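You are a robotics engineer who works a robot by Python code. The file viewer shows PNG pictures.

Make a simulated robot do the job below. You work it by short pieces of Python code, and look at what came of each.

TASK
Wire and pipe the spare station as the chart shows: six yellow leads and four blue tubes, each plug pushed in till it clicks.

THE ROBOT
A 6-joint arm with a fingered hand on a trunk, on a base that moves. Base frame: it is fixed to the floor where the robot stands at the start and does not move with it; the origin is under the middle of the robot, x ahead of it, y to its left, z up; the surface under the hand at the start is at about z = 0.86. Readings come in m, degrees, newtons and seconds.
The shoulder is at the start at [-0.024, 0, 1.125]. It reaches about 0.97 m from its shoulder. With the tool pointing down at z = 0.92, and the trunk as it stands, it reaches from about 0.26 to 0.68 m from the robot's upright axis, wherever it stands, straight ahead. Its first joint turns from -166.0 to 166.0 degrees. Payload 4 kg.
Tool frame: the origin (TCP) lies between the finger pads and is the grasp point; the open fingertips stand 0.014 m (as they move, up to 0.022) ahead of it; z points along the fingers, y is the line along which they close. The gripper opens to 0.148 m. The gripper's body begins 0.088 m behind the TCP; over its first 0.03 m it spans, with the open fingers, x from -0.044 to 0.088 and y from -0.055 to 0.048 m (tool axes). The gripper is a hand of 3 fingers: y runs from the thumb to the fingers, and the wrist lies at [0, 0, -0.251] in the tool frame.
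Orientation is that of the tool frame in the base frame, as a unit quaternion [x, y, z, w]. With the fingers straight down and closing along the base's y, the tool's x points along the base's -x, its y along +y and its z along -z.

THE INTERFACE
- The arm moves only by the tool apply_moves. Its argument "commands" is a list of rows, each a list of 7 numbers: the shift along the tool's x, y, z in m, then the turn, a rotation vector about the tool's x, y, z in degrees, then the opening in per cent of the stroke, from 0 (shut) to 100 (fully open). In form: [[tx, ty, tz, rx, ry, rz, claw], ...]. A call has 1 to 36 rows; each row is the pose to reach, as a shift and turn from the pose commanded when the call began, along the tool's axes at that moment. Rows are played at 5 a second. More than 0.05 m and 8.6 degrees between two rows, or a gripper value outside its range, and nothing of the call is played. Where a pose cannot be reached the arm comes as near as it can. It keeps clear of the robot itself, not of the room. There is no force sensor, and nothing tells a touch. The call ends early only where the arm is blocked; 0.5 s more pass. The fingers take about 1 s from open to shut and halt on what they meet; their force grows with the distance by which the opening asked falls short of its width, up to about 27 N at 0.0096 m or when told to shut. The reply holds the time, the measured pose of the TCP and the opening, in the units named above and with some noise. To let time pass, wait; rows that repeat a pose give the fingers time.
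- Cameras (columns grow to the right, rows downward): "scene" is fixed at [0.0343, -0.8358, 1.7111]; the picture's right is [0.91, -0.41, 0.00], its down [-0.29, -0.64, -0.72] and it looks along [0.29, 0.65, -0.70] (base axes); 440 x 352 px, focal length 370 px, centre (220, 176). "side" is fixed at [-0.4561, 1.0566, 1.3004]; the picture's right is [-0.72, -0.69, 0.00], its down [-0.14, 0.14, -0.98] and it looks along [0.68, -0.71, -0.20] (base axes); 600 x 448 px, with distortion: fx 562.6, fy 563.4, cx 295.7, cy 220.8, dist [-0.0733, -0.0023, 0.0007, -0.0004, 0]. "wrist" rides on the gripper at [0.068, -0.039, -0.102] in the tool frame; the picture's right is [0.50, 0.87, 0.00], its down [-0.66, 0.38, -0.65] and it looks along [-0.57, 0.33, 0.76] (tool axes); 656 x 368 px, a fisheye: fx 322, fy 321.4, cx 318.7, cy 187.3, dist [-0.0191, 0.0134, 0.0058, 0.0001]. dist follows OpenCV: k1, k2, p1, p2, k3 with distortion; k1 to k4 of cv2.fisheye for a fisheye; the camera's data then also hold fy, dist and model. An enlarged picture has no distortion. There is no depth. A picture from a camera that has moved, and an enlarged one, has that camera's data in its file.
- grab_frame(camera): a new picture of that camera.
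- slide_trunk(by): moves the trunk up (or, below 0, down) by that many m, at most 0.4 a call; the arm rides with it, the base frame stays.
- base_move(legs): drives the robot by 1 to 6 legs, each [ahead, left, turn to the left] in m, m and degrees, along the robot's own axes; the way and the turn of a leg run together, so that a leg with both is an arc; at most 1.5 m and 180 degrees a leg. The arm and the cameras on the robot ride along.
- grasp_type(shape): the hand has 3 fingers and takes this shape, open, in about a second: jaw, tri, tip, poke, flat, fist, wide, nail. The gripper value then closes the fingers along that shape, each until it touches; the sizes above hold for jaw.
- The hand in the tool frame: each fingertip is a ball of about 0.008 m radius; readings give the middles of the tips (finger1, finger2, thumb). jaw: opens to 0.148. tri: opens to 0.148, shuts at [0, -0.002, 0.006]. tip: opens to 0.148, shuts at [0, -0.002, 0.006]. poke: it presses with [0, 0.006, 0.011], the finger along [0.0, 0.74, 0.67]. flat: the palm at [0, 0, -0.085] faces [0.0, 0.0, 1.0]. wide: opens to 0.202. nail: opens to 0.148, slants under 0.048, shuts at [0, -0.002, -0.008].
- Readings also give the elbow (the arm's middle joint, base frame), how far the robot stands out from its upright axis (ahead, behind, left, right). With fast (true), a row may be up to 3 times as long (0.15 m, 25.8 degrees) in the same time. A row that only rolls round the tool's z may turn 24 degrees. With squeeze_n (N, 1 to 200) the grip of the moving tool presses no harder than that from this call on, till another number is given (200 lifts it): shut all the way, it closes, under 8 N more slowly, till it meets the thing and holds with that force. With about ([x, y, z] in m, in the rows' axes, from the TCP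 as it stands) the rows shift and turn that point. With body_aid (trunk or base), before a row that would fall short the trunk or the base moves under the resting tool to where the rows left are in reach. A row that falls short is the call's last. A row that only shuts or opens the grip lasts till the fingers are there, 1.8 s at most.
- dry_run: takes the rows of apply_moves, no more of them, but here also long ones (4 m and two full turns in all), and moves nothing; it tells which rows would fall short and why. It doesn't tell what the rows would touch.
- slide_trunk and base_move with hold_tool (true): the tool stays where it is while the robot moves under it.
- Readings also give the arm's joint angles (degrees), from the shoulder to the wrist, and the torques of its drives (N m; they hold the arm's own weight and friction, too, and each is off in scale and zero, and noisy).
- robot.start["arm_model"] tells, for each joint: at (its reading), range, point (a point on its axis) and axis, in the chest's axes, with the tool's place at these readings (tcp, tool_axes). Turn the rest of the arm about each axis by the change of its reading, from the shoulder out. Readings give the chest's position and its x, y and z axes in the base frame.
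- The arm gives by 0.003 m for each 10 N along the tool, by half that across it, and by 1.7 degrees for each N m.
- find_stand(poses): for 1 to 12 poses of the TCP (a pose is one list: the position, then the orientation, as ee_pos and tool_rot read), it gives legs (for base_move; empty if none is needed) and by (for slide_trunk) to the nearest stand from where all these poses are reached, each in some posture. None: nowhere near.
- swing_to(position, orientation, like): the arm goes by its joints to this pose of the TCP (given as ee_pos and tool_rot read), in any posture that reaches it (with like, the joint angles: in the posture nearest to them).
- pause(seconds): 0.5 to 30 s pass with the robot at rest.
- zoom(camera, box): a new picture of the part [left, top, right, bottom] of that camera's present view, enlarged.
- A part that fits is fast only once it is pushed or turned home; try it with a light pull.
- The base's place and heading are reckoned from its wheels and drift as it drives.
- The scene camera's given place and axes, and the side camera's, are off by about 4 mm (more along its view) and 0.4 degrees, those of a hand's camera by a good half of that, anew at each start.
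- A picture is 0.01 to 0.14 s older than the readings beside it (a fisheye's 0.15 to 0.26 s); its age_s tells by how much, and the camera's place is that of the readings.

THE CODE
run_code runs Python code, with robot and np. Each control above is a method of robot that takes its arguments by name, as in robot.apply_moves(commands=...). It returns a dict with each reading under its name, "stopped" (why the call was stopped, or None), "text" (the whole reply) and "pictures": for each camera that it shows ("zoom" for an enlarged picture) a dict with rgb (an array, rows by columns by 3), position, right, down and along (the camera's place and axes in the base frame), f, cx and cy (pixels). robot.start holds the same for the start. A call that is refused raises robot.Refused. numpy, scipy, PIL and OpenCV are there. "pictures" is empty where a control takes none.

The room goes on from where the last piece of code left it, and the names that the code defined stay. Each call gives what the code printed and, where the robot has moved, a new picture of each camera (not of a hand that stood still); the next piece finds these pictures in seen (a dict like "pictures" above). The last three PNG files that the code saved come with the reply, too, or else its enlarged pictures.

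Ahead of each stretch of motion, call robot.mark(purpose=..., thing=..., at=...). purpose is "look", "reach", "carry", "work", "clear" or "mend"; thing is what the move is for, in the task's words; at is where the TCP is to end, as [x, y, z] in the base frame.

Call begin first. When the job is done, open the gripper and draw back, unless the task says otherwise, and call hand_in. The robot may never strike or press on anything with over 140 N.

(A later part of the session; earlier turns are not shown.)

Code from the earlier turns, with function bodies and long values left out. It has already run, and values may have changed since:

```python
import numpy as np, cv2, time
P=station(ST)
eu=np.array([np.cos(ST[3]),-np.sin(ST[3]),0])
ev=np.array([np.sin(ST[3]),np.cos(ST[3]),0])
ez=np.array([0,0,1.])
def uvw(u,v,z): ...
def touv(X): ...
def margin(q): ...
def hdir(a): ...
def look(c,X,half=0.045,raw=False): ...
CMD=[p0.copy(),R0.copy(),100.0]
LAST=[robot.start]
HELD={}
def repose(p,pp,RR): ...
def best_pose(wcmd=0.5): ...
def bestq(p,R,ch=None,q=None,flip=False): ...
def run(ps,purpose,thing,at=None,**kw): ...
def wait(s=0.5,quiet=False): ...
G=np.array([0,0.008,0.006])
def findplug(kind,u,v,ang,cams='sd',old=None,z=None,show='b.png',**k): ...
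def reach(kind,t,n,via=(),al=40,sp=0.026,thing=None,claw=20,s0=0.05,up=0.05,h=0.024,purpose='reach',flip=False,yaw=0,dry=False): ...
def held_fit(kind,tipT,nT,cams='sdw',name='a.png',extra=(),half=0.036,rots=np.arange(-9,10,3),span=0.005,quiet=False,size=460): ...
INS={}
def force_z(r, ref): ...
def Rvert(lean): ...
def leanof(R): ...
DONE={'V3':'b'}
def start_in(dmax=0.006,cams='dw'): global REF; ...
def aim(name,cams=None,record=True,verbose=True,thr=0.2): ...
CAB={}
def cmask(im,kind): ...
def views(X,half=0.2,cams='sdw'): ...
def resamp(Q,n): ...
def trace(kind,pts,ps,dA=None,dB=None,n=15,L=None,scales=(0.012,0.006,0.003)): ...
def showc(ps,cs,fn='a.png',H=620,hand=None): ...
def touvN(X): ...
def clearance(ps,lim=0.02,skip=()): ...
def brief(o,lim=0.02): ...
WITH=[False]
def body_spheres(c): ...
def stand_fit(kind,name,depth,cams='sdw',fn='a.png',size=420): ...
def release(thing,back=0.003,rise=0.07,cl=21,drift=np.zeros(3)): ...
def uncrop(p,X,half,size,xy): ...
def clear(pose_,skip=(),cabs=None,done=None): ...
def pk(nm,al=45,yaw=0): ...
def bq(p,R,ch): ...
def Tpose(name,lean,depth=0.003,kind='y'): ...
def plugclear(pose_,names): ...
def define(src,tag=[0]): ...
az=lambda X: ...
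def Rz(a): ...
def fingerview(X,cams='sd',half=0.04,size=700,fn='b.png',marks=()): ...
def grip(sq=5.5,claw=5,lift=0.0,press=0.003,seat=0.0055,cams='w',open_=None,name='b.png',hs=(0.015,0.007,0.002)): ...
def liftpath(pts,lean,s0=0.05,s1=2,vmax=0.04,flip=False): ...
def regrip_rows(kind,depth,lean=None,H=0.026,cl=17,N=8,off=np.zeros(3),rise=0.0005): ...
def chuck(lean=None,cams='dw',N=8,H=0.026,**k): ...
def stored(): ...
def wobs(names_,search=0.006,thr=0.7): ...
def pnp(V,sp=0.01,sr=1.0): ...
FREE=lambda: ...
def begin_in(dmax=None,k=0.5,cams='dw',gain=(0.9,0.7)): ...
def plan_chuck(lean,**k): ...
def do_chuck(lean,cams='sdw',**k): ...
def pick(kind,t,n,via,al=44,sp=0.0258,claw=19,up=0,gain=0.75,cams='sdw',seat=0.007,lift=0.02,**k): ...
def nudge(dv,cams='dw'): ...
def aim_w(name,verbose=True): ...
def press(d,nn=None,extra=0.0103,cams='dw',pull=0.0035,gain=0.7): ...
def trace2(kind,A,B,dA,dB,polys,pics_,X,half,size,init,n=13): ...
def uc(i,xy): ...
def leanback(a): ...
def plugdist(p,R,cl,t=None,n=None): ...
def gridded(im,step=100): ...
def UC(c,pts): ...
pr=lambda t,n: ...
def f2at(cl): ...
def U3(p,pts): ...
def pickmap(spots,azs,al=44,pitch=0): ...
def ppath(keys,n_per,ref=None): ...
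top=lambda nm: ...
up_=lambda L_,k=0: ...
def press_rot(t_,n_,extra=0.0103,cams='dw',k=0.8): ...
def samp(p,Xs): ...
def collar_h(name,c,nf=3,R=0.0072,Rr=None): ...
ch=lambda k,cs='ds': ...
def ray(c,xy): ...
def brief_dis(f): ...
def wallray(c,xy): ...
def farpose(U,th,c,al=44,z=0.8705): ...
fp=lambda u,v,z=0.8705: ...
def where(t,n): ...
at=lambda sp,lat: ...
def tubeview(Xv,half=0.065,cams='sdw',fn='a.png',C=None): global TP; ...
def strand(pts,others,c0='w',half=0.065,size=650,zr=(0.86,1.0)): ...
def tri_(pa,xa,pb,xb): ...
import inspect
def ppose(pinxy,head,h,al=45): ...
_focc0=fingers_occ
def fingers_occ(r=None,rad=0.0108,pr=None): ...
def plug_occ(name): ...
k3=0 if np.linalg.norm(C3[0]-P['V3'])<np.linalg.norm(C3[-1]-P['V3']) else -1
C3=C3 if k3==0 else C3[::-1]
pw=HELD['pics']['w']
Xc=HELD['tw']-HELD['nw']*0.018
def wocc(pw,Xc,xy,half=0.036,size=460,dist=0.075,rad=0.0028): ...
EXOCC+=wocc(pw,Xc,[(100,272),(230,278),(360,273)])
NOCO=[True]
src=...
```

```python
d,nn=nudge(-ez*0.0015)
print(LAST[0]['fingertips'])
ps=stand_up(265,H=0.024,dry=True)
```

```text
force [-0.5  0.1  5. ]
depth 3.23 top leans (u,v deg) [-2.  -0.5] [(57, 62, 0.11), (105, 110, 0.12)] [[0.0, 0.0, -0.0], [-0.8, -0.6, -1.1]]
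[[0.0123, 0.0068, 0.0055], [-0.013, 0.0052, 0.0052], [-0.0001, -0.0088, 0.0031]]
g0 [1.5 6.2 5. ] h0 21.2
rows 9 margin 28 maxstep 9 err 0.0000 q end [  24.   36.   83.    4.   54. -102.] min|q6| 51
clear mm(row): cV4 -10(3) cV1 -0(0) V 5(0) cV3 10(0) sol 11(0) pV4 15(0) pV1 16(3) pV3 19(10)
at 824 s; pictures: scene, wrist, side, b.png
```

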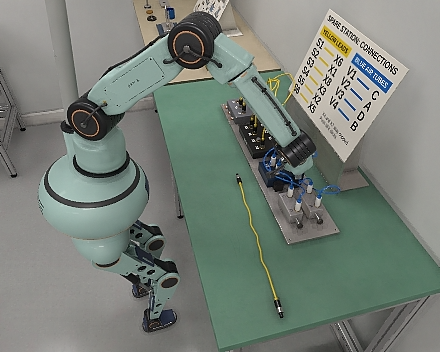

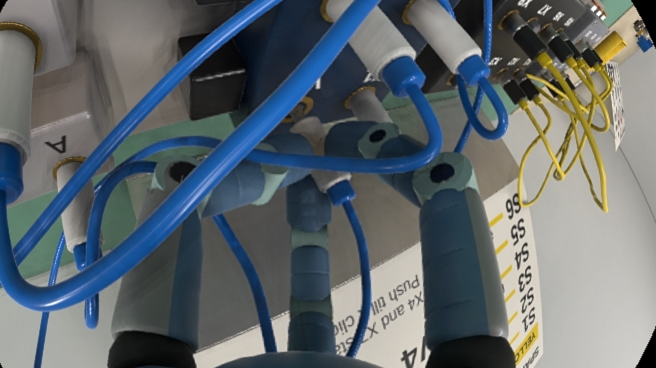

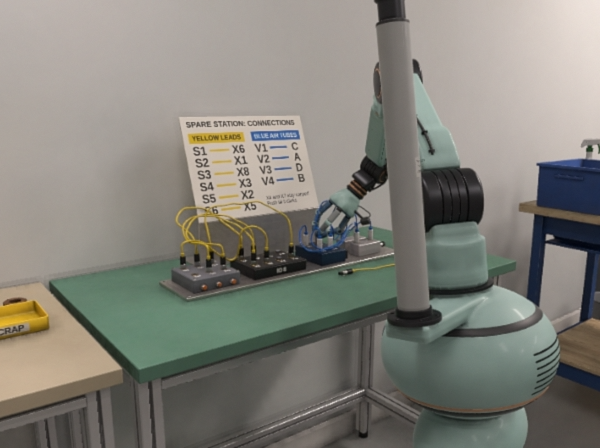

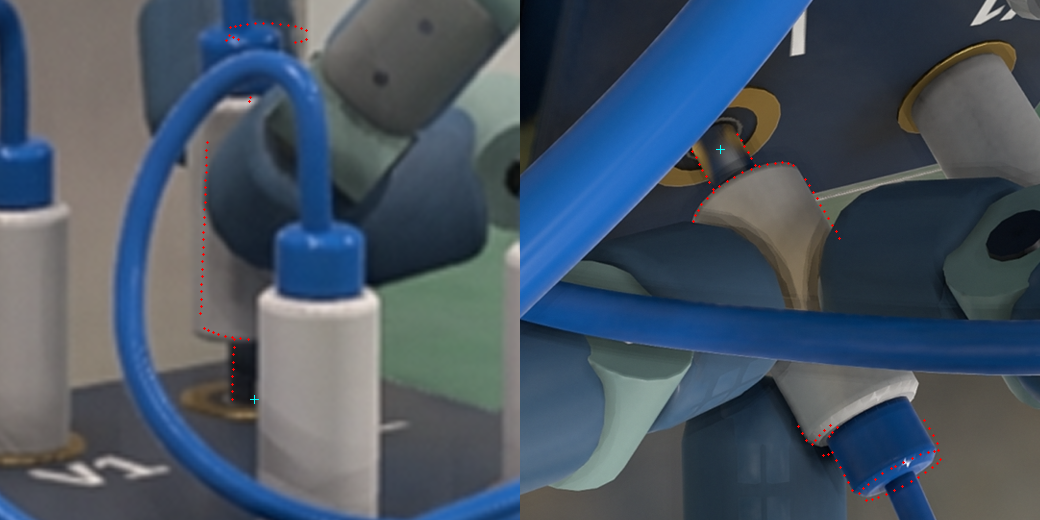

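```python
src=inspect.getsource(stand_fit).replace("def stand_fit(kind,name,depth,cams='sdw',fn='a.png',size=420):","def stand_fit(kind,name,depth,cams='sdw',fn='a.png',size=420,n0=None):").replace("tip=P[name]-ez*depth; n=-ez","tip=P[name]-ez*depth; n=-ez if n0 is None else unit(n0)")
define(src)
EXOCC[:]=plug_occ('V3')+[(C3[i],C3[i+2],0.0034) for i in range(0,30,2)]
pw=repose(look('w',P['V2']+ez*0.015,0.036),*best_pose(0.6))
d,nn=stand_fit('b','V2',0.0036,cams='dw',size=700,n0=-ez-eu*0.045-ev*0.045)
```

```text
depth 3.70 top leans (u,v deg) [1.9 1.6] [(64, 65, 0.02), (106, 112, 0.08)] [[-0.0, -0.0, -0.0], [-0.9, -0.6, -1.5]]
at 824 s; pictures: a.png
```

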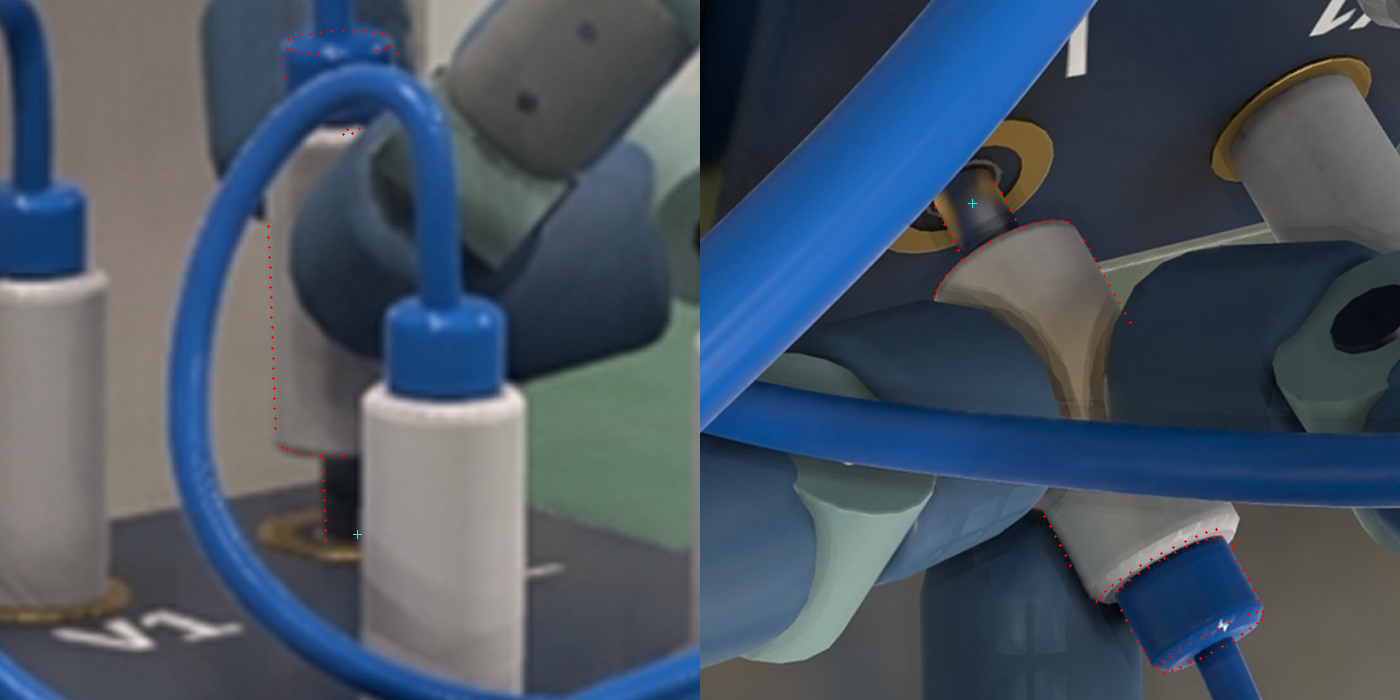

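```python
INS.update(d=d,nn=nn)
ps=stand_up(265,H=0.0212,dry=True)
d,nn=stand_up(265,H=0.0212,cams='sdw')
ps=views(P['V2']+ez*0.05-ev*0.02,0.12,cams='sdw'); showc(ps,[],fn='b.png')
```

```text
g0 [-0.4  8.5  5. ] h0 22.9
rows 9 margin 28 maxstep 9 err 0.0000 q end [  24.   37.   83.    4.   53. -102.] min|q6| 51
clear mm(row): cV4 -9(3) cV1 -0(0) V 5(0) cV3 9(10) sol 11(0) pV4 15(0) pV1 15(3) pV3 18(10)
g0 [-0.4  8.5  5. ] h0 22.9
rows 9 margin 28 maxstep 9 err 0.0000 q end [  24.   37.   83.    4.   53. -102.] min|q6| 51
t 827.0 stop None uvz [ 0.0613 -0.262   0.9434] err(world mm) [-0.7 -0.6 -0.3] rot [ 0.1  -0.13 -0.05] gap 0.019
  tips [[12.3, 6.8, 5.5], [-14.1, 8.3, 4.5], [-0.2, -14.5, 4.9]] q [23.9, 36.3, 0.0, 83.7, 4.2, 53.1, -102.1] tq [0.82, -20.61, 0.02, -6.2, -0.13, 0.17, 0.03]
depth 3.37 top leans (u,v deg) [1.8 2.5] [(117, 118, 0.02), (46, 46, 0.02), (117, 126, 0.13)] [[-0.0, 0.0, 0.0], [-0.0, -0.0, -0.0], [-0.4, -0.6, -0.5]]
axis in hand [-1.   3.1]
at 827 s; pictures: scene, wrist, side, a.png, b.png
```

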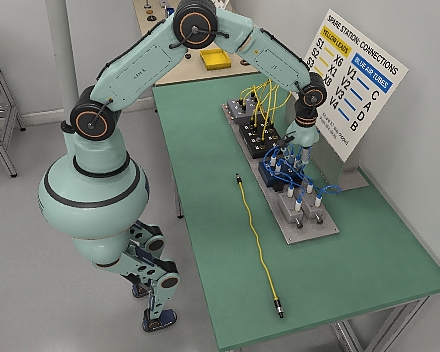

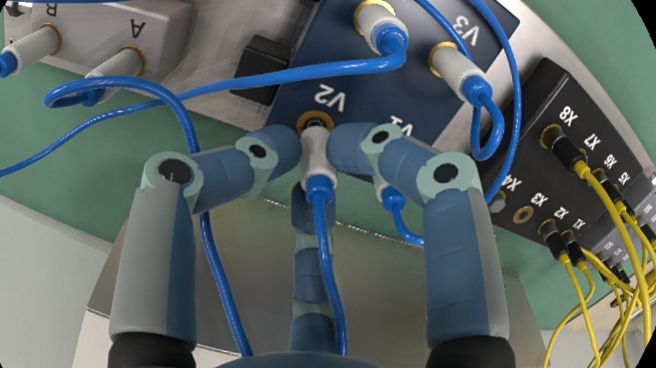

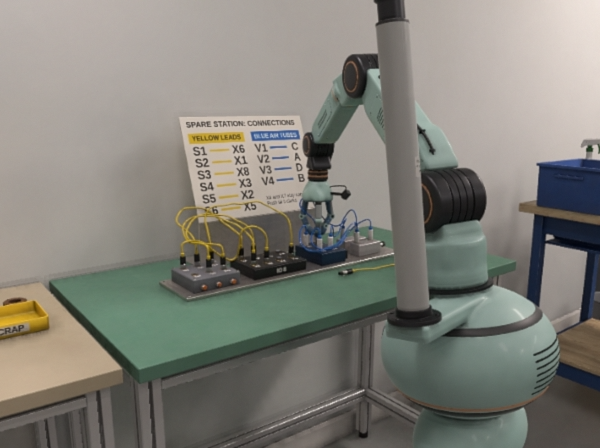

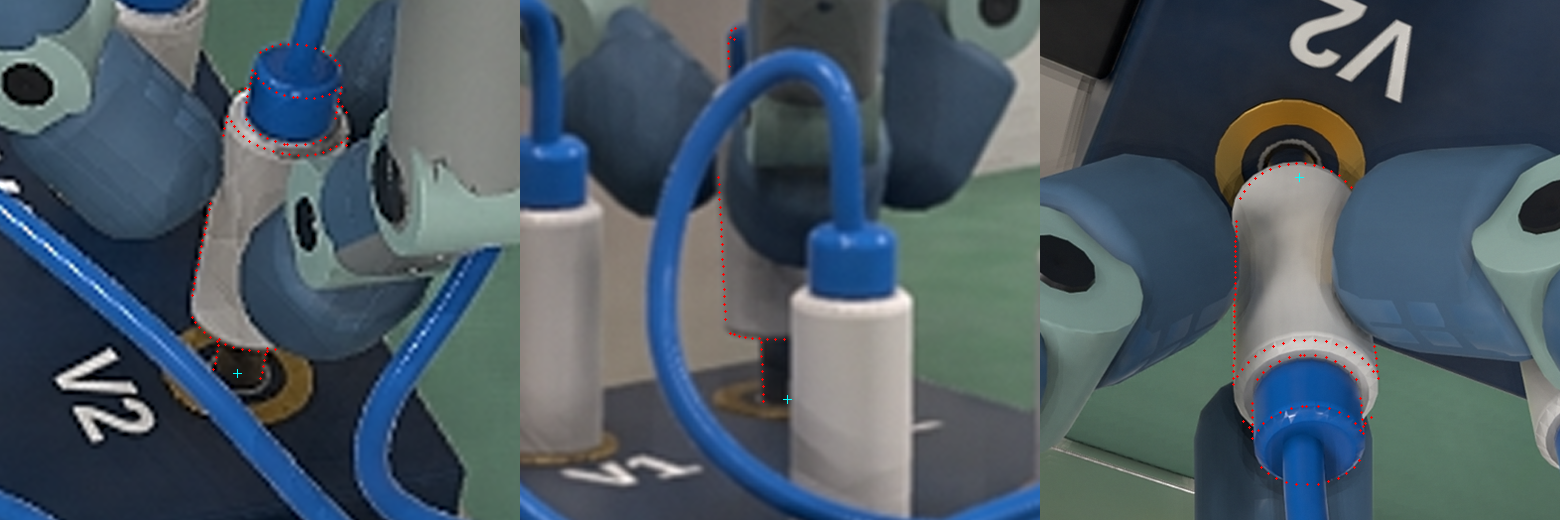

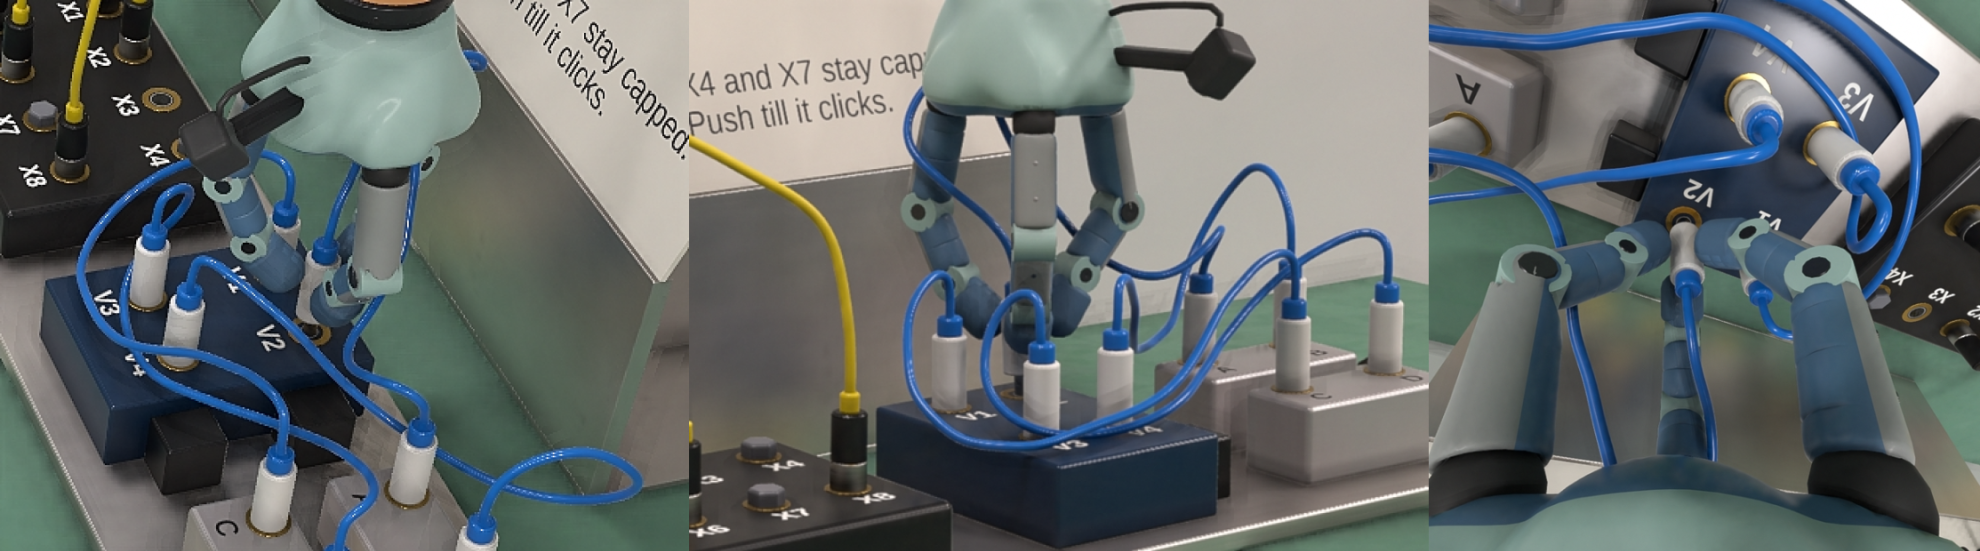

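```python
EXOCC[:]=plug_occ('V3')+[(C3[i],C3[i+2],0.0034) for i in range(0,30,2)]
d,nn=shut_c(k=0.55); print(LAST[0]['fingertips'])
```

```text
t 828.1 stop None uvz [ 0.0623 -0.2606  0.9436] err(world mm) [-0.4 -0.6 -0.1] rot [ 0.23 -0.03 -0.05] gap 0.0161
  tips [[10.3, 4.5, 4.4], [-12.9, 6.0, 4.2], [0.3, -11.6, 3.9]] q [23.8, 36.3, 0.0, 83.7, 4.2, 53.1, -102.0] tq [0.94, -20.8, 0.04, -6.1, -0.13, -0.09, 0.1]
depth 3.25 top leans (u,v deg) [2.  2.7] [(102, 107, 0.01), (38, 38, 0.03), (81, 90, 0.07)] [[-0.0, 0.0, 0.0], [-0.0, -0.0, 0.0], [0.2, -0.8, -0.5]]
axis in hand [-0.5  1.7]
[[0.0103, 0.0045, 0.0044], [-0.0129, 0.006, 0.0042], [0.0003, -0.0116, 0.0039]]
at 828 s; pictures: scene, wrist, side, b.png
```

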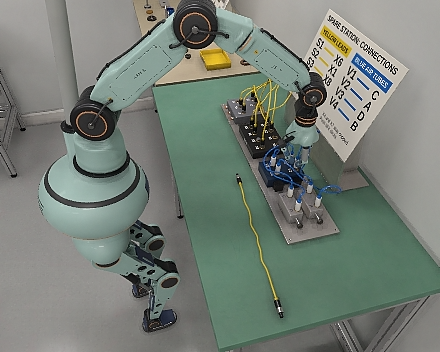

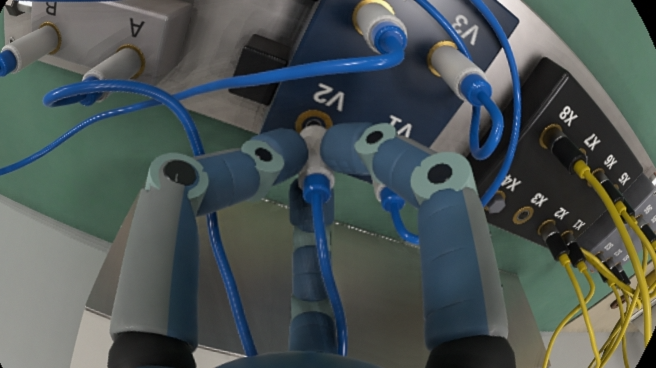

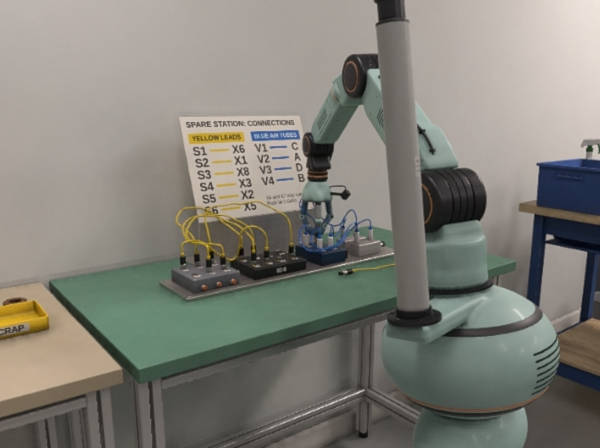

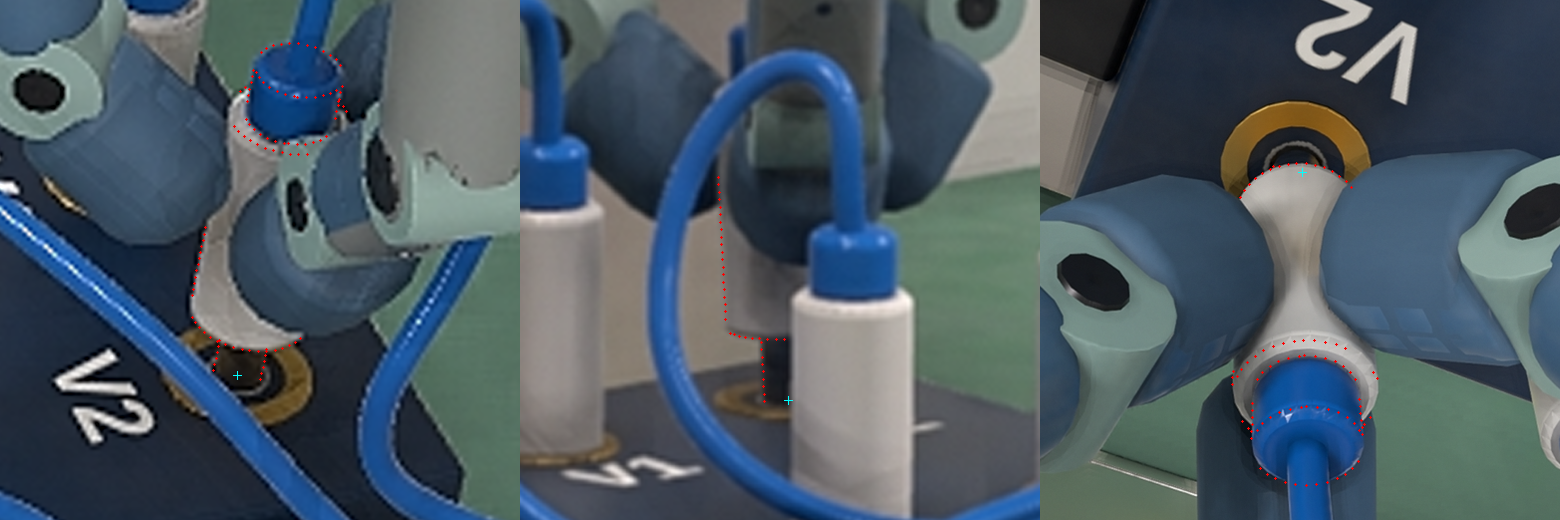

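```python
out=press(d,nn,cams='sdw',gain=0.75); print(out, LAST[0]['fingertips'])
```

```text
t 829.7 stop None uvz [ 0.0609 -0.2626  0.9316] err(world mm) [-1.2 -1.4  8.2] rot [ 0.18 -0.37 -0.05] gap 0.0162
  tips [[10.6, 3.7, 4.0], [-12.2, 6.4, 4.2], [-0.1, -11.6, 3.5]] q [23.9, 37.5, 0.0, 83.9, 4.4, 51.5, -102.3] tq [0.08, -10.54, 0.08, -1.55, 0.02, -0.49, -0.01]
push force [-2.6  0.5 18.7] hand moved 12.0
depth 13.95 top leans (u,v deg) [1.9 1.2] [(87, 95, 0.02), (37, 37, 0.02), (83, 100, 0.12)] [[0.0, -0.0, 0.0], [0.0, 0.0, 0.0], [-1.8, -1.2, -3.6]]
t 830.6 stop None uvz [ 0.0607 -0.2609  0.9331] err(world mm) [-1.1  0.3 -1.8] rot [ 0.33 -0.16 -0.05] gap 0.0155
  tips [[11.5, 3.8, 4.2], [-12.2, 6.4, 4.2], [0.4, -10.7, 4.0]] q [23.9, 37.1, 0.0, 84.1, 4.3, 51.9, -102.3] tq [0.83, -22.77, -0.33, -7.25, -0.18, -0.11, 0.04]
pull force [-0.9  0.5 -2.8]
depth 13.77 top leans (u,v deg) [1.6 0.9] [(84, 89, 0.0), (33, 33, 0.02), (76, 88, 0.05)] [[-0.0, -0.0, -0.0], [0.0, 0.0, 0.0], [0.4, 0.2, -0.0]]
(np.float64(0.013950190544152585), np.float64(0.013768059341691896)) [[0.0115, 0.0038, 0.0042], [-0.0122, 0.0064, 0.0042], [0.0004, -0.0107, 0.004]]
at 831 s; pictures: scene, wrist, side, a.png
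```

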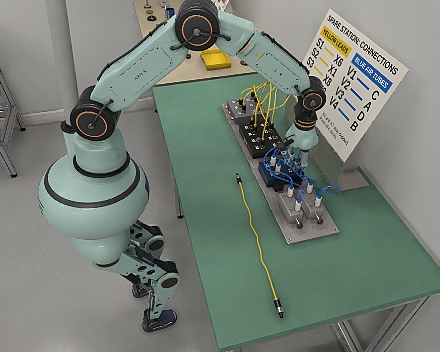

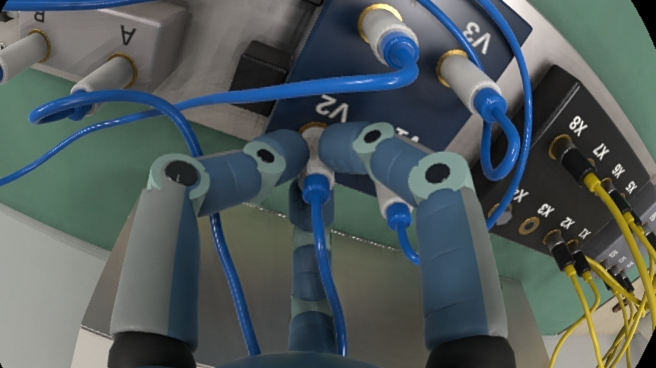

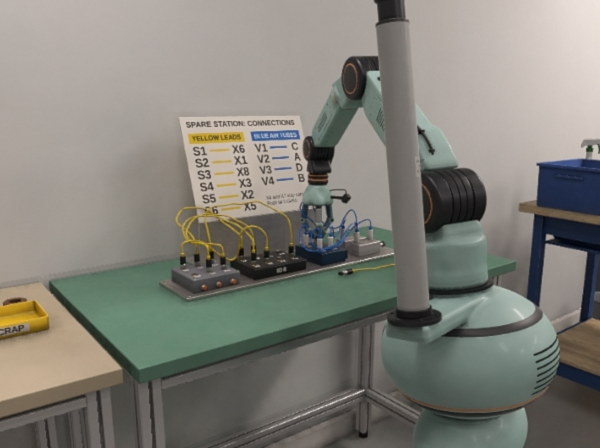

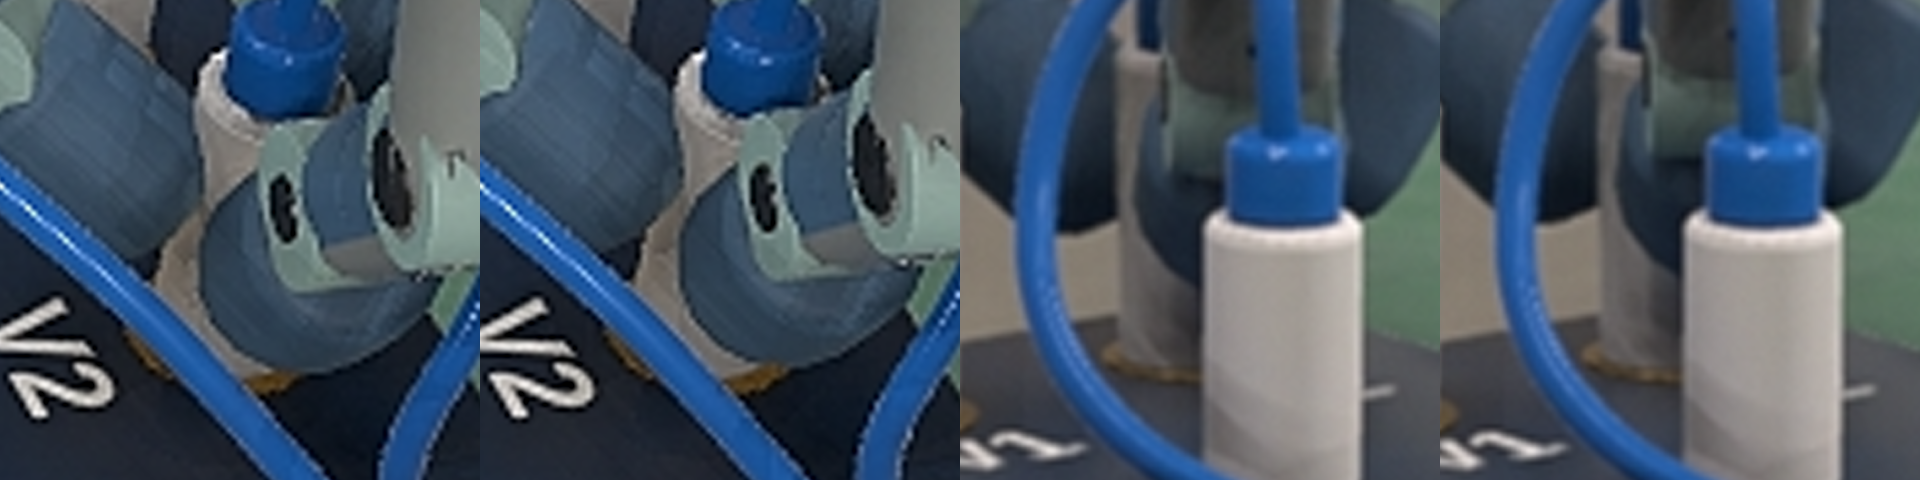

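```python
DONE['V2']='b'; WITH[0]=False; EXOCC[:]=[]; NOCO[0]=False
tY,nY,ims=findplug('y',-0.112,-0.192,88,cams='sd')
ps=views(P['V2']+ez*0.06-ev*0.02,0.14,cams='sdw'); showc(ps,[],fn='a.png')
print(touvN(CAB['Y4'][::8]).round(3))
```

```text
tip uv [-0.1118 -0.1957  0.8674] ang 85.8 pitch 0.6 [(185, 188, 0.12), (186, 191, 0.1)] score 4.5
    print(name,'\n  '.join(row))

[[-0.114 -0.239  0.862]
 [-0.114 -0.268  0.862]
 [-0.121 -0.296  0.862]
 [-0.122 -0.325  0.862]
 [-0.122 -0.354  0.862]
 [-0.127 -0.383  0.862]
 [-0.132 -0.411  0.862]
 [-0.129 -0.44   0.862]
 [-0.133 -0.468  0.862]
 [-0.136 -0.497  0.862]
 [-0.143 -0.525  0.862]
 [-0.142 -0.554  0.862]]
at 831 s; pictures: b.png, a.png
```

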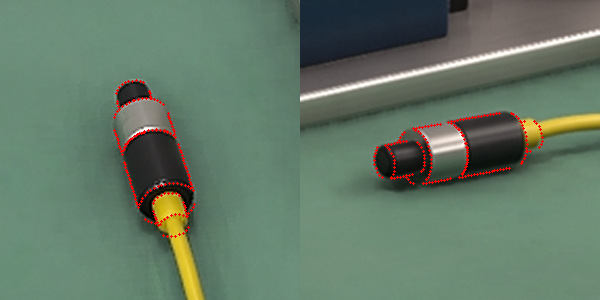

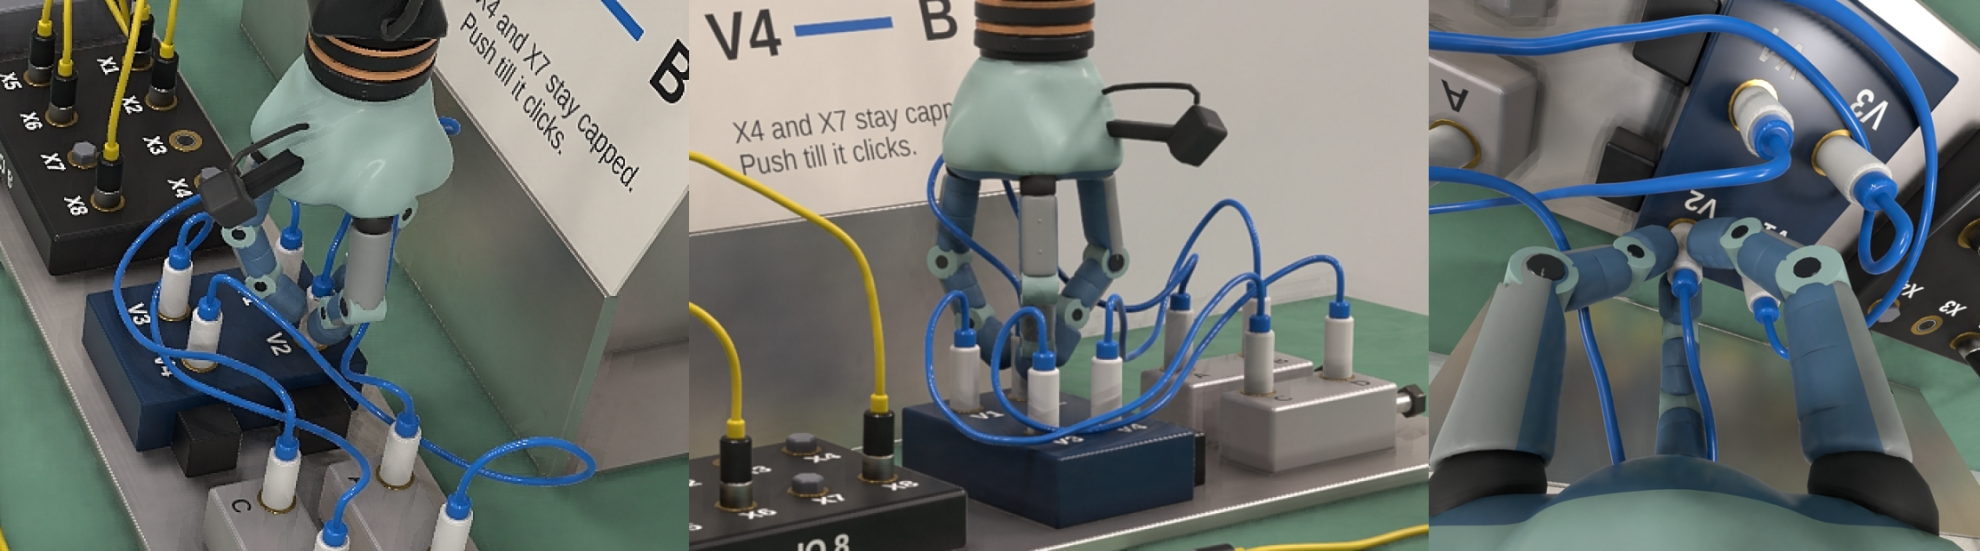

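```python
p0,Rv0=CMD[0].copy(),CMD[1].copy(); a=hdir(240)
st=[(p0-ez*0.002,Rv0,18),(p0-ez*0.001,Rv0,18),(p0+ez*0.013,Rv0,18),(p0+ez*0.04+a*0.005,Rv0,18),(p0+ez*0.068+a*0.016,Rv0,18),(p0+ez*0.09+a*0.034,Rv0,18),(p0+ez*0.102+a*0.052,Rv0,18)]
clearance(st)
r=run(st,'clear','blue tube plug in V2'); print(force_z(r,INS['ref'])); wait(0.5,True)
ps=views(P['V2']+ez*0.08-ev*0.03,0.14,cams='sdw'); showc(ps,[],fn='a.png')
```

```text
clear mm(row): cV4 5(0) pV2 6(0) cV3 9(0) V 11(0) pV1 17(0) pV3 18(0) sol 18(0)
rows 7 margin 52 maxstep 3 err 0.0000 q end [  30.   28.   82.    4.   63. -107.] min|q6| 52
t 832.5 stop None uvz [ 0.0348 -0.3065  1.0383] err(world mm) [-1.1 -0.3  1.4] rot [ 0.33 -0.16 -0.05] gap 0.0283
  tips [[18.1, 10.9, 6.2], [-19.0, 11.5, 6.4], [1.1, -22.4, 5.9]] q [29.7, 28.3, 0.0, 81.9, 4.6, 63.2, -107.5] tq [0.63, -19.3, 0.21, -7.16, -0.09, 0.12, 0.1]
[-0.7  0.1  0.2]
at 833 s; pictures: scene, wrist, side, a.png
```

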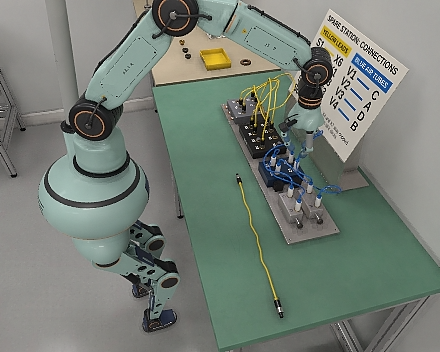

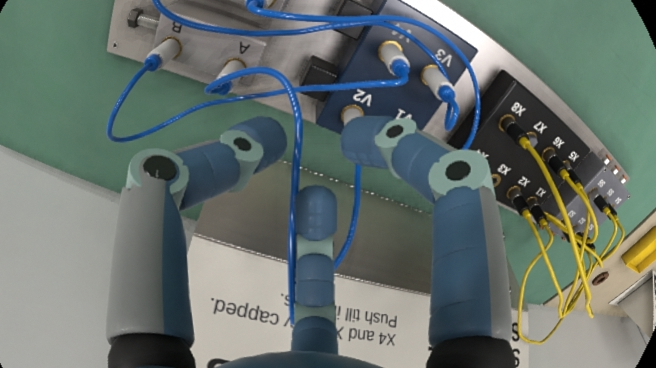

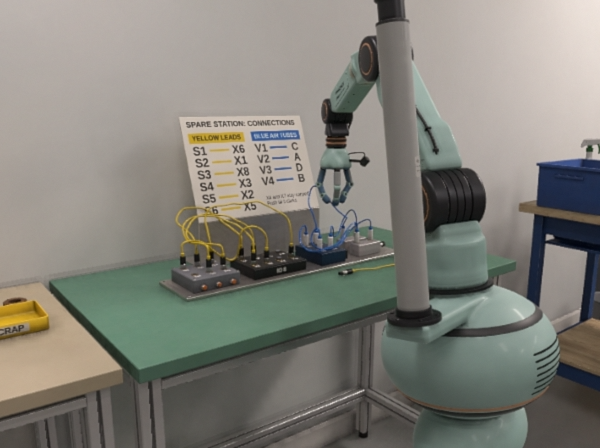

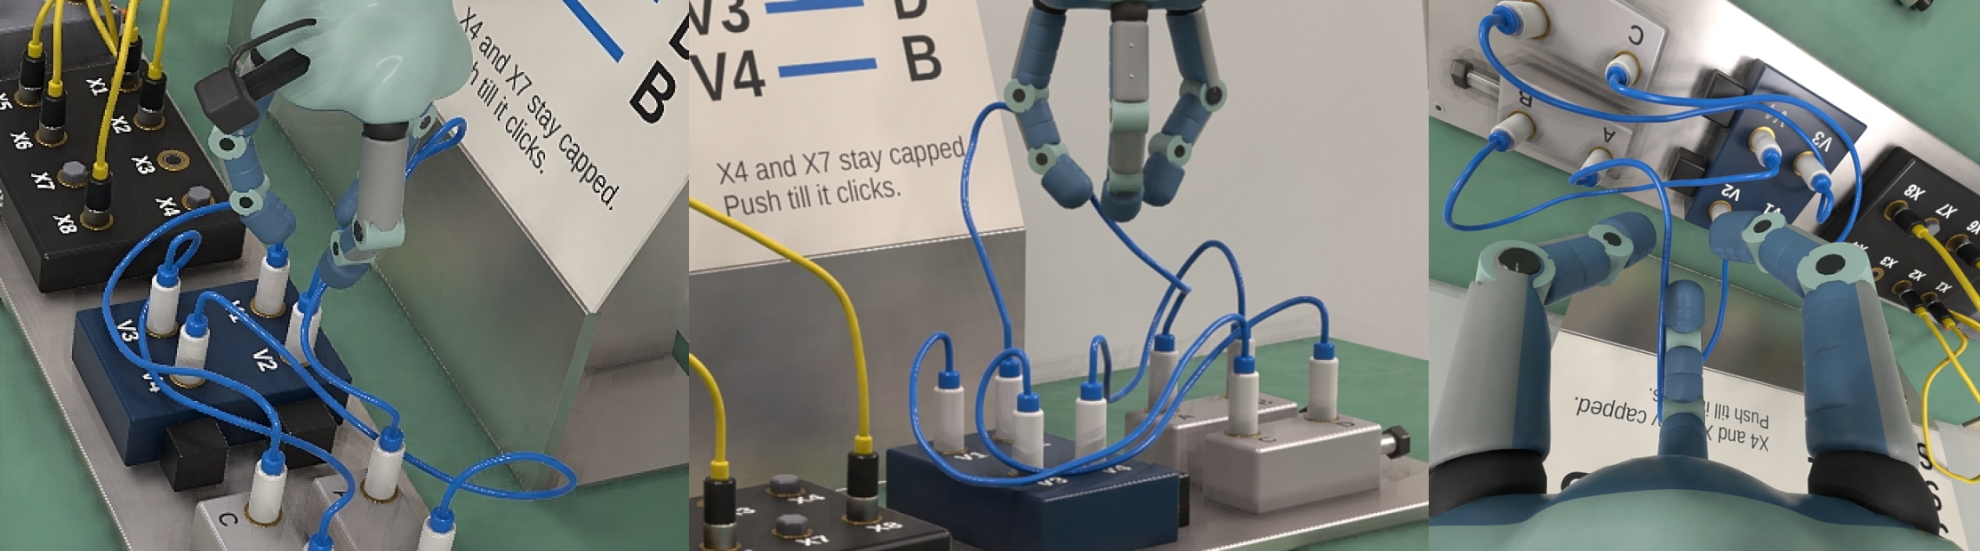

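```python
ps=views(uvw(0.03,0.04,0.96),0.19,cams='sd'); showc(ps,[CAB[k] for k in ('X1','X5','S3','S5','S1')],fn='a.png',H=760)
leanmap('S4','y',leans=range(75,226,15)); leanmap('X3','y',leans=range(180,331,15))
for nm_,cls in (('S4',(90,105,120,135,150,180)),('X3',(210,225,240,255,270,285,300,330))):
    for cl in cls:
        R_=Rvert(cl); p_=P[nm_]+ez*0.0295; q=bestq(p_,R_); print(nm_,'chuck',cl,None if q is None else round(margin(q)),brief(clear((p_,R_,19)),0.022),'| high',brief(clear((p_+ez*0.009,R_,12)),0.012))
```

```text
S4 75(m5 q6 110): S 9, pS5 21 | cS1 9
  90(m19 q6 96): S 9, pS1 22 | cS1 18
  105(m31 q6 84): S 9, pS5 21 | cS1 26
  120(m40 q6 72): S 9, pS5 18 | cS5 24
  135(m42 q6 61): S 9, pS5 14 | cS5 19
  150(m43 q6 50): S 9, pS5 10 | cS5 12
  165(m36 q6 40): pS5 6, S 9 | cS5 6
  180(m29 q6 31): pS5 4, S 9 | cS5 -0
  195(m24 q6 23): pS5 5, S 9 | cS5 -6
  225(m14 q6 19): S 9, pS5 11 | cS5 -7
X3 195(m12 q6 22): pX8 5, pX2 6 | cS3 -9
  210(m25 q6 28): pX8 -14, X 9 | cS3 -10
  225(m32 q6 36): pX8 -2, X 9 | cS3 -4
  240(m40 q6 46): X 9, pX8 17 | cS3 -9
  255(m41 q6 56): X 9, pX2 21 | cS3 -1
  270(m39 q6 67): X 9, pX2 24 | cS3 8
  285(m36 q6 78): X 9, pX2 21 | cV3 2
  300(m26 q6 89): chart -8, X 9 | cV1 -1
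  315(m14 q6 101): chart -42, stand -1 | cV1 12
S4 chuck 90 50 cS5 -8 cS1 -4 cX5 3 cX1 12 S 15 pS5 18 pS1 18 pS2 18 | high cS5 -7 cS1 -5 cX5 5
S4 chuck 105 62 cS1 -4 cS5 3 pS1 10 pS5 11 cX5 12 S 15 cX1 16 | high cS1 -4 cS5 3 pS5 12
S4 chuck 120 62 cS1 -1 pS5 3 pS1 7 cS5 9 S 15 | high cS1 2 pS5 6 cS5 9
S4 chuck 135 62 pS5 -6 cS5 -1 cS1 8 pS1 10 cX5 14 S 15 | high cS5 -1 pS5 -0 cS1 12
S4 chuck 150 62 pS5 -12 cS5 -9 cX5 4 S 15 pS1 18 cS1 21 | high cS5 -9 pS5 -3 cX5 7
S4 chuck 180 62 cX5 -5 cS5 -3 pS5 3 cS1 7 S 15 | high cS5 -4 cX5 -2 pS5 6 cS1 8
X3 chuck 210 59 pX2 -12 cS5 -9 cS3 -6 X 15 cX1 16 cS1 20 | high cS5 -9 cS3 -7 pX2 -3
X3 chuck 225 59 cS3 -6 pX2 -6 cS5 -1 X 15 | high cS3 -8 cS5 -0 pX2 -0
X3 chuck 240 59 cS3 -6 pX2 3 cS5 9 X 15 | high cS3 -7 pX2 6 cS5 9
X3 chuck 255 59 cS3 -6 pX2 11 cS1 14 X 15 cS5 18 pX6 20 | high cS3 -8 pX2 12
X3 chuck 270 59 cS3 -6 cS1 10 X 15 pX2 18 pX6 18 | high cS3 -7
X3 chuck 285 59 cS3 -6 pX2 11 X 15 cS1 16 cS5 18 | high cS3 -8 pX2 12
X3 chuck 300 55 cS3 -6 pX2 3 cS5 6 X 15 cX1 20 | high cS3 -7 cS5 6 pX2 6
X3 chuck 330 25 pX2 -12 cS5 -9 cS3 -6 X 15 cX1 16 pX8 18 | high cS5 -9 cS3 -7 pX2 -3
at 833 s; pictures: a.png
```

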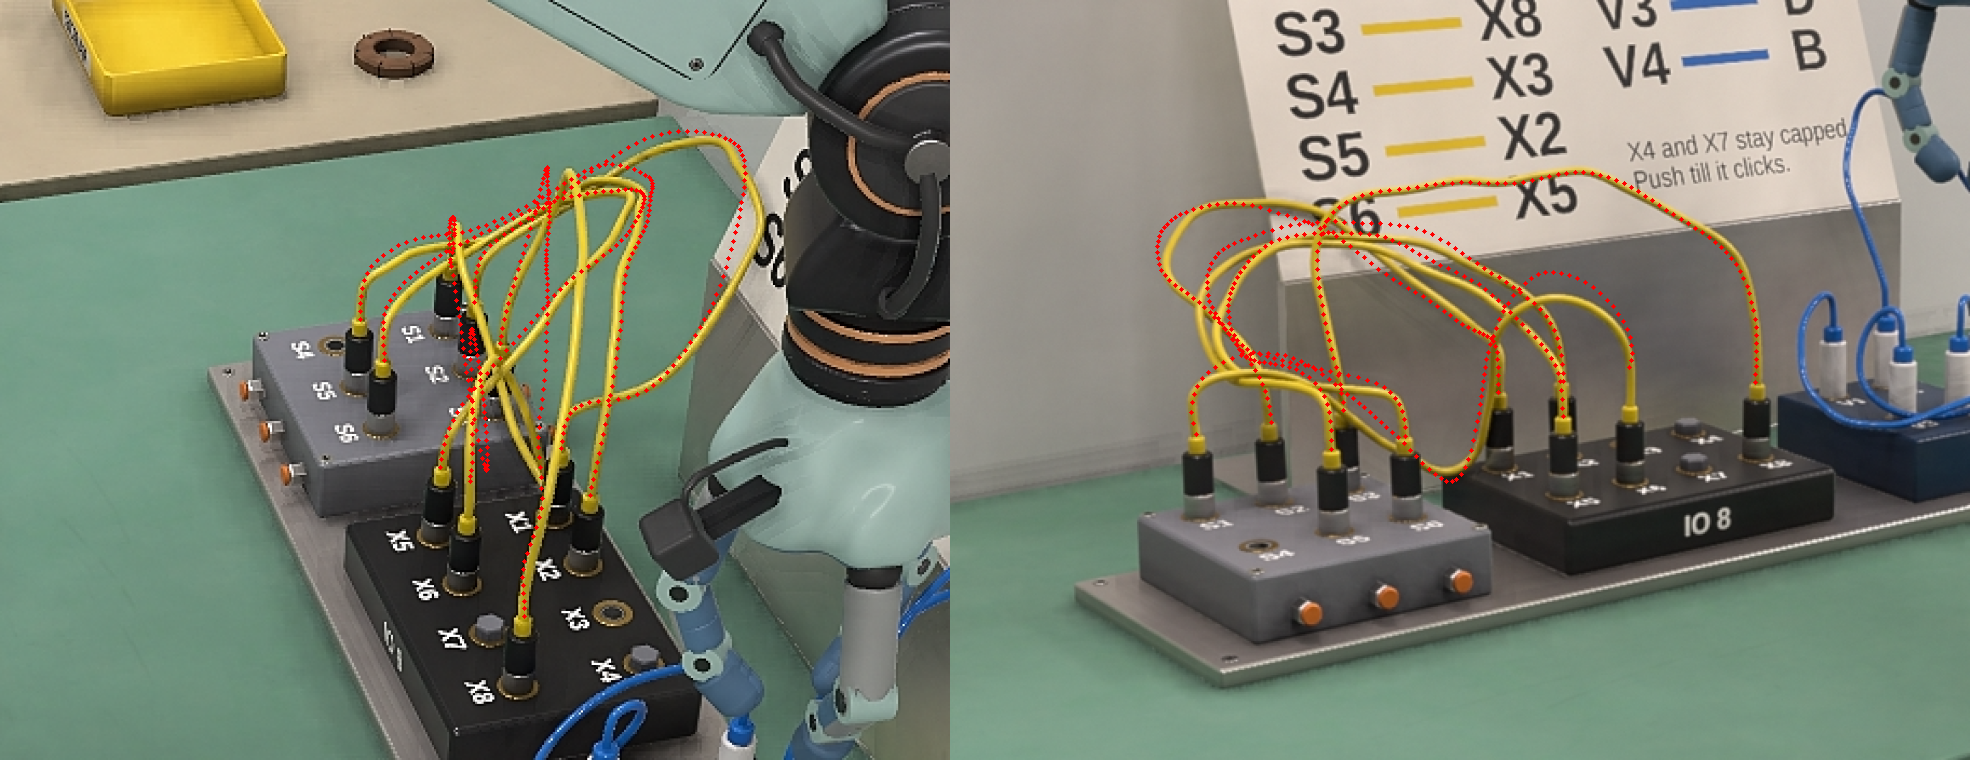

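```python
pickmap([(-0.11,-0.14),(-0.125,-0.15),(-0.125,-0.19),(-0.14,-0.15)],[245,255,265,275,285])
Y4trace=CAB.pop('Y4')
for flip in (False,):
    ps=reach('y',tY,nY,via=[uvw(-0.04,-0.30,1.045),uvw(-0.10,-0.265,1.0)],al=44,sp=0.0262,claw=19,up=0,s0=0.08,dry=True)
    clearance(ps); armclear(ps)
    for p_,R_,c_ in ps[::2]: 
        zz=-R_[:,2]; print(touv(p_+R_@G).round(3),'thumb %.0f'%leanof(R_),'lean %.0f/%.0f'%(np.degrees(np.arctan2(zz@ev,zz@eu))%360,np.degrees(np.arccos(zz[2]))),'cam',touv(p_+R_@np.array([0.073,-0.042,-0.11])).round(3))
```

```text
(-0.11, -0.14) 245:cS13(m41) 255:plate5(m36) 265:plate8(m31) 275:plate12(m25) 285:plate17(m19)
(-0.125, -0.15) 245:cS111(m38) 255:plate15(m32) 265:plate19(m27) 275:plate25(m22) 285:plate31(m16)
(-0.125, -0.19) 245:cS111(m36) 255:plate15(m30) 265:plate19(m25) 275:plate25(m19) 285:cY430(m14)
(-0.14, -0.15) 245:plate22(m35) 255:plate25(m30) 265:plate31(m24) 275:plate38(m19) 285:plate46(m14)
q [ 47.  39. 109.  46.  67.  21.]
rows 27 margin 38 maxstep 6 err 0.0000 q end [ 47.  39. 109.  46.  67.  21.] min|q6| 64
clear mm(row): 
forearm mm(row):  | last elbow [-0.262 -0.276  1.368] wrist [-0.128 -0.415  1.078]
[ 0.027 -0.299  1.035] thumb -99 lean 297/1 cam [-0.052 -0.34   1.151]
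[-0.    -0.302  1.042] thumb -113 lean 295/6 cam [-0.082 -0.33   1.16 ]
[-0.019 -0.301  1.045] thumb -127 lean 293/10 cam [-0.1   -0.316  1.165]
[-0.035 -0.301  1.045] thumb -142 lean 290/14 cam [-0.109 -0.303  1.171]
[-0.048 -0.298  1.044] thumb -156 lean 288/18 cam [-0.111 -0.29   1.175]
[-0.061 -0.293  1.039] thumb -170 lean 286/22 cam [-0.11  -0.277  1.175]
[-0.074 -0.286  1.03 ] thumb 177 lean 283/26 cam [-0.104 -0.267  1.172]
[-0.086 -0.278  1.02 ] thumb 164 lean 280/30 cam [-0.096 -0.26   1.164]
[-0.095 -0.27   1.008] thumb 151 lean 278/33 cam [-0.085 -0.259  1.153]
[-0.101 -0.263  0.997] thumb 137 lean 275/37 cam [-0.072 -0.264  1.14 ]
[-0.107 -0.257  0.983] thumb 122 lean 272/40 cam [-0.06  -0.273  1.12 ]
[-0.112 -0.251  0.964] thumb 105 lean 269/43 cam [-0.051 -0.285  1.092]
[-0.115 -0.243  0.935] thumb 86 lean 266/46 cam [-0.046 -0.297  1.052]
[-0.115 -0.236  0.894] thumb 86 lean 266/46 cam [-0.045 -0.29   1.011]
at 833 s; pictures: none, as the robot has not moved
```

```python
r=reach('y',tY,nY,via=[uvw(-0.04,-0.30,1.045),uvw(-0.10,-0.265,1.0)],al=44,sp=0.0262,claw=19,up=0,s0=0.08)
```

```text
q [ 47.  39. 109.  46.  67.  21.]
rows 27 margin 38 maxstep 6 err 0.0000 q end [ 47.  39. 109.  46.  67.  21.] min|q6| 64
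t 838.7 stop None uvz [-0.1144 -0.2341  0.9045] err(world mm) [0.3 0.4 0.5] rot [0.11 0.03 0.05] gap 0.0286
  tips [[19.4, 10.7, 6.3], [-19.3, 11.7, 5.4], [1.1, -22.4, 5.9]] q [47.0, 38.9, 0.0, 108.9, 46.1, 67.5, 21.2] tq [1.01, -19.13, 0.09, -3.51, 0.32, 0.73, 0.02]
hand camera: shift uvz [-2.   1.3 -1.3] ang 85.2 [(129, 140, 0.07)] score 4.6
at 839 s; pictures: scene, wrist, side, a.png
```

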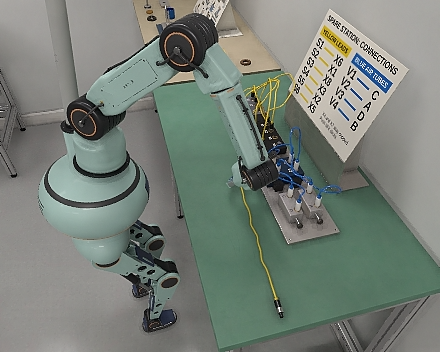

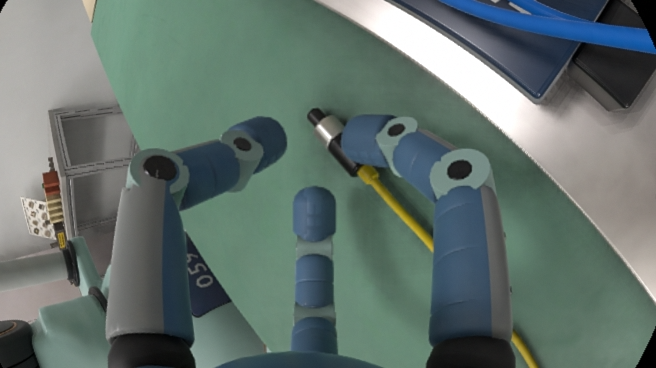

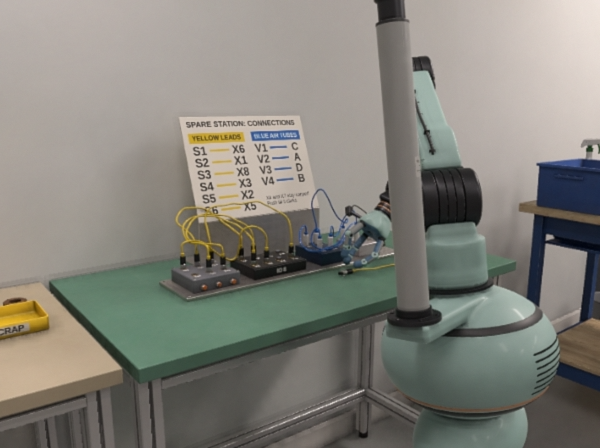

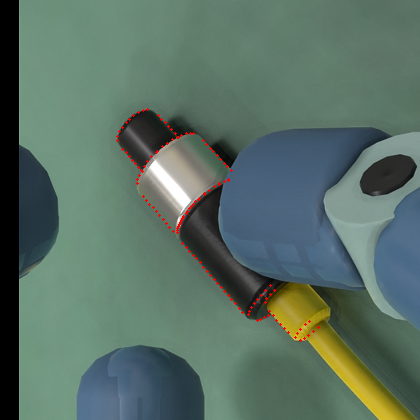

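```python
out=take(cams='dw',seat=0.0075)
```

```text
rows 7 margin 37 maxstep 1 err 0.0000 q end [ 46.  43. 109.  48.  64.  18.] min|q6| 64
t 841.0 stop None uvz [-0.1165 -0.2314  0.8734] err(world mm) [-1.  -1.7  1.9] rot [0.   0.01 0.02] gap 0.0212
  tips [[13.1, 3.8, 2.8], [-14.1, 4.7, 2.6], [0.0, -13.9, 3.8]] q [46.5, 42.4, 0.0, 109.0, 48.0, 64.6, 18.5] tq [0.97, -15.7, -0.23, -2.48, -0.13, -0.51, 0.02]
table force [ 0.2 -1.1  8.8]
t 842.3 stop None uvz [-0.1152 -0.2294  0.9002] err(world mm) [0.6 0.1 1.2] rot [-0.11 -0.04 -0.14] gap 0.0213
  tips [[12.1, 5.0, 4.1], [-13.6, 6.0, 4.6], [-0.1, -13.1, 4.0]] q [46.8, 38.9, 0.0, 110.0, 47.0, 66.3, 20.5] tq [1.32, -18.85, -0.19, -3.52, 0.27, 0.85, 0.04]
tip [  0.2 -18.3  29.4] alpha 44.6 side -0.1 tilt 90.6 sp 25.1 off [ 0.3 -1.6 -1.6] [(148, 150, 0.1), (109, 122, 0.06)] score [3.7, 4.2] shifts [[-0.2, -0.2, -1.6], [-0.0, 0.0, -0.0]]
at 843 s; pictures: scene, wrist, side, b.png
```

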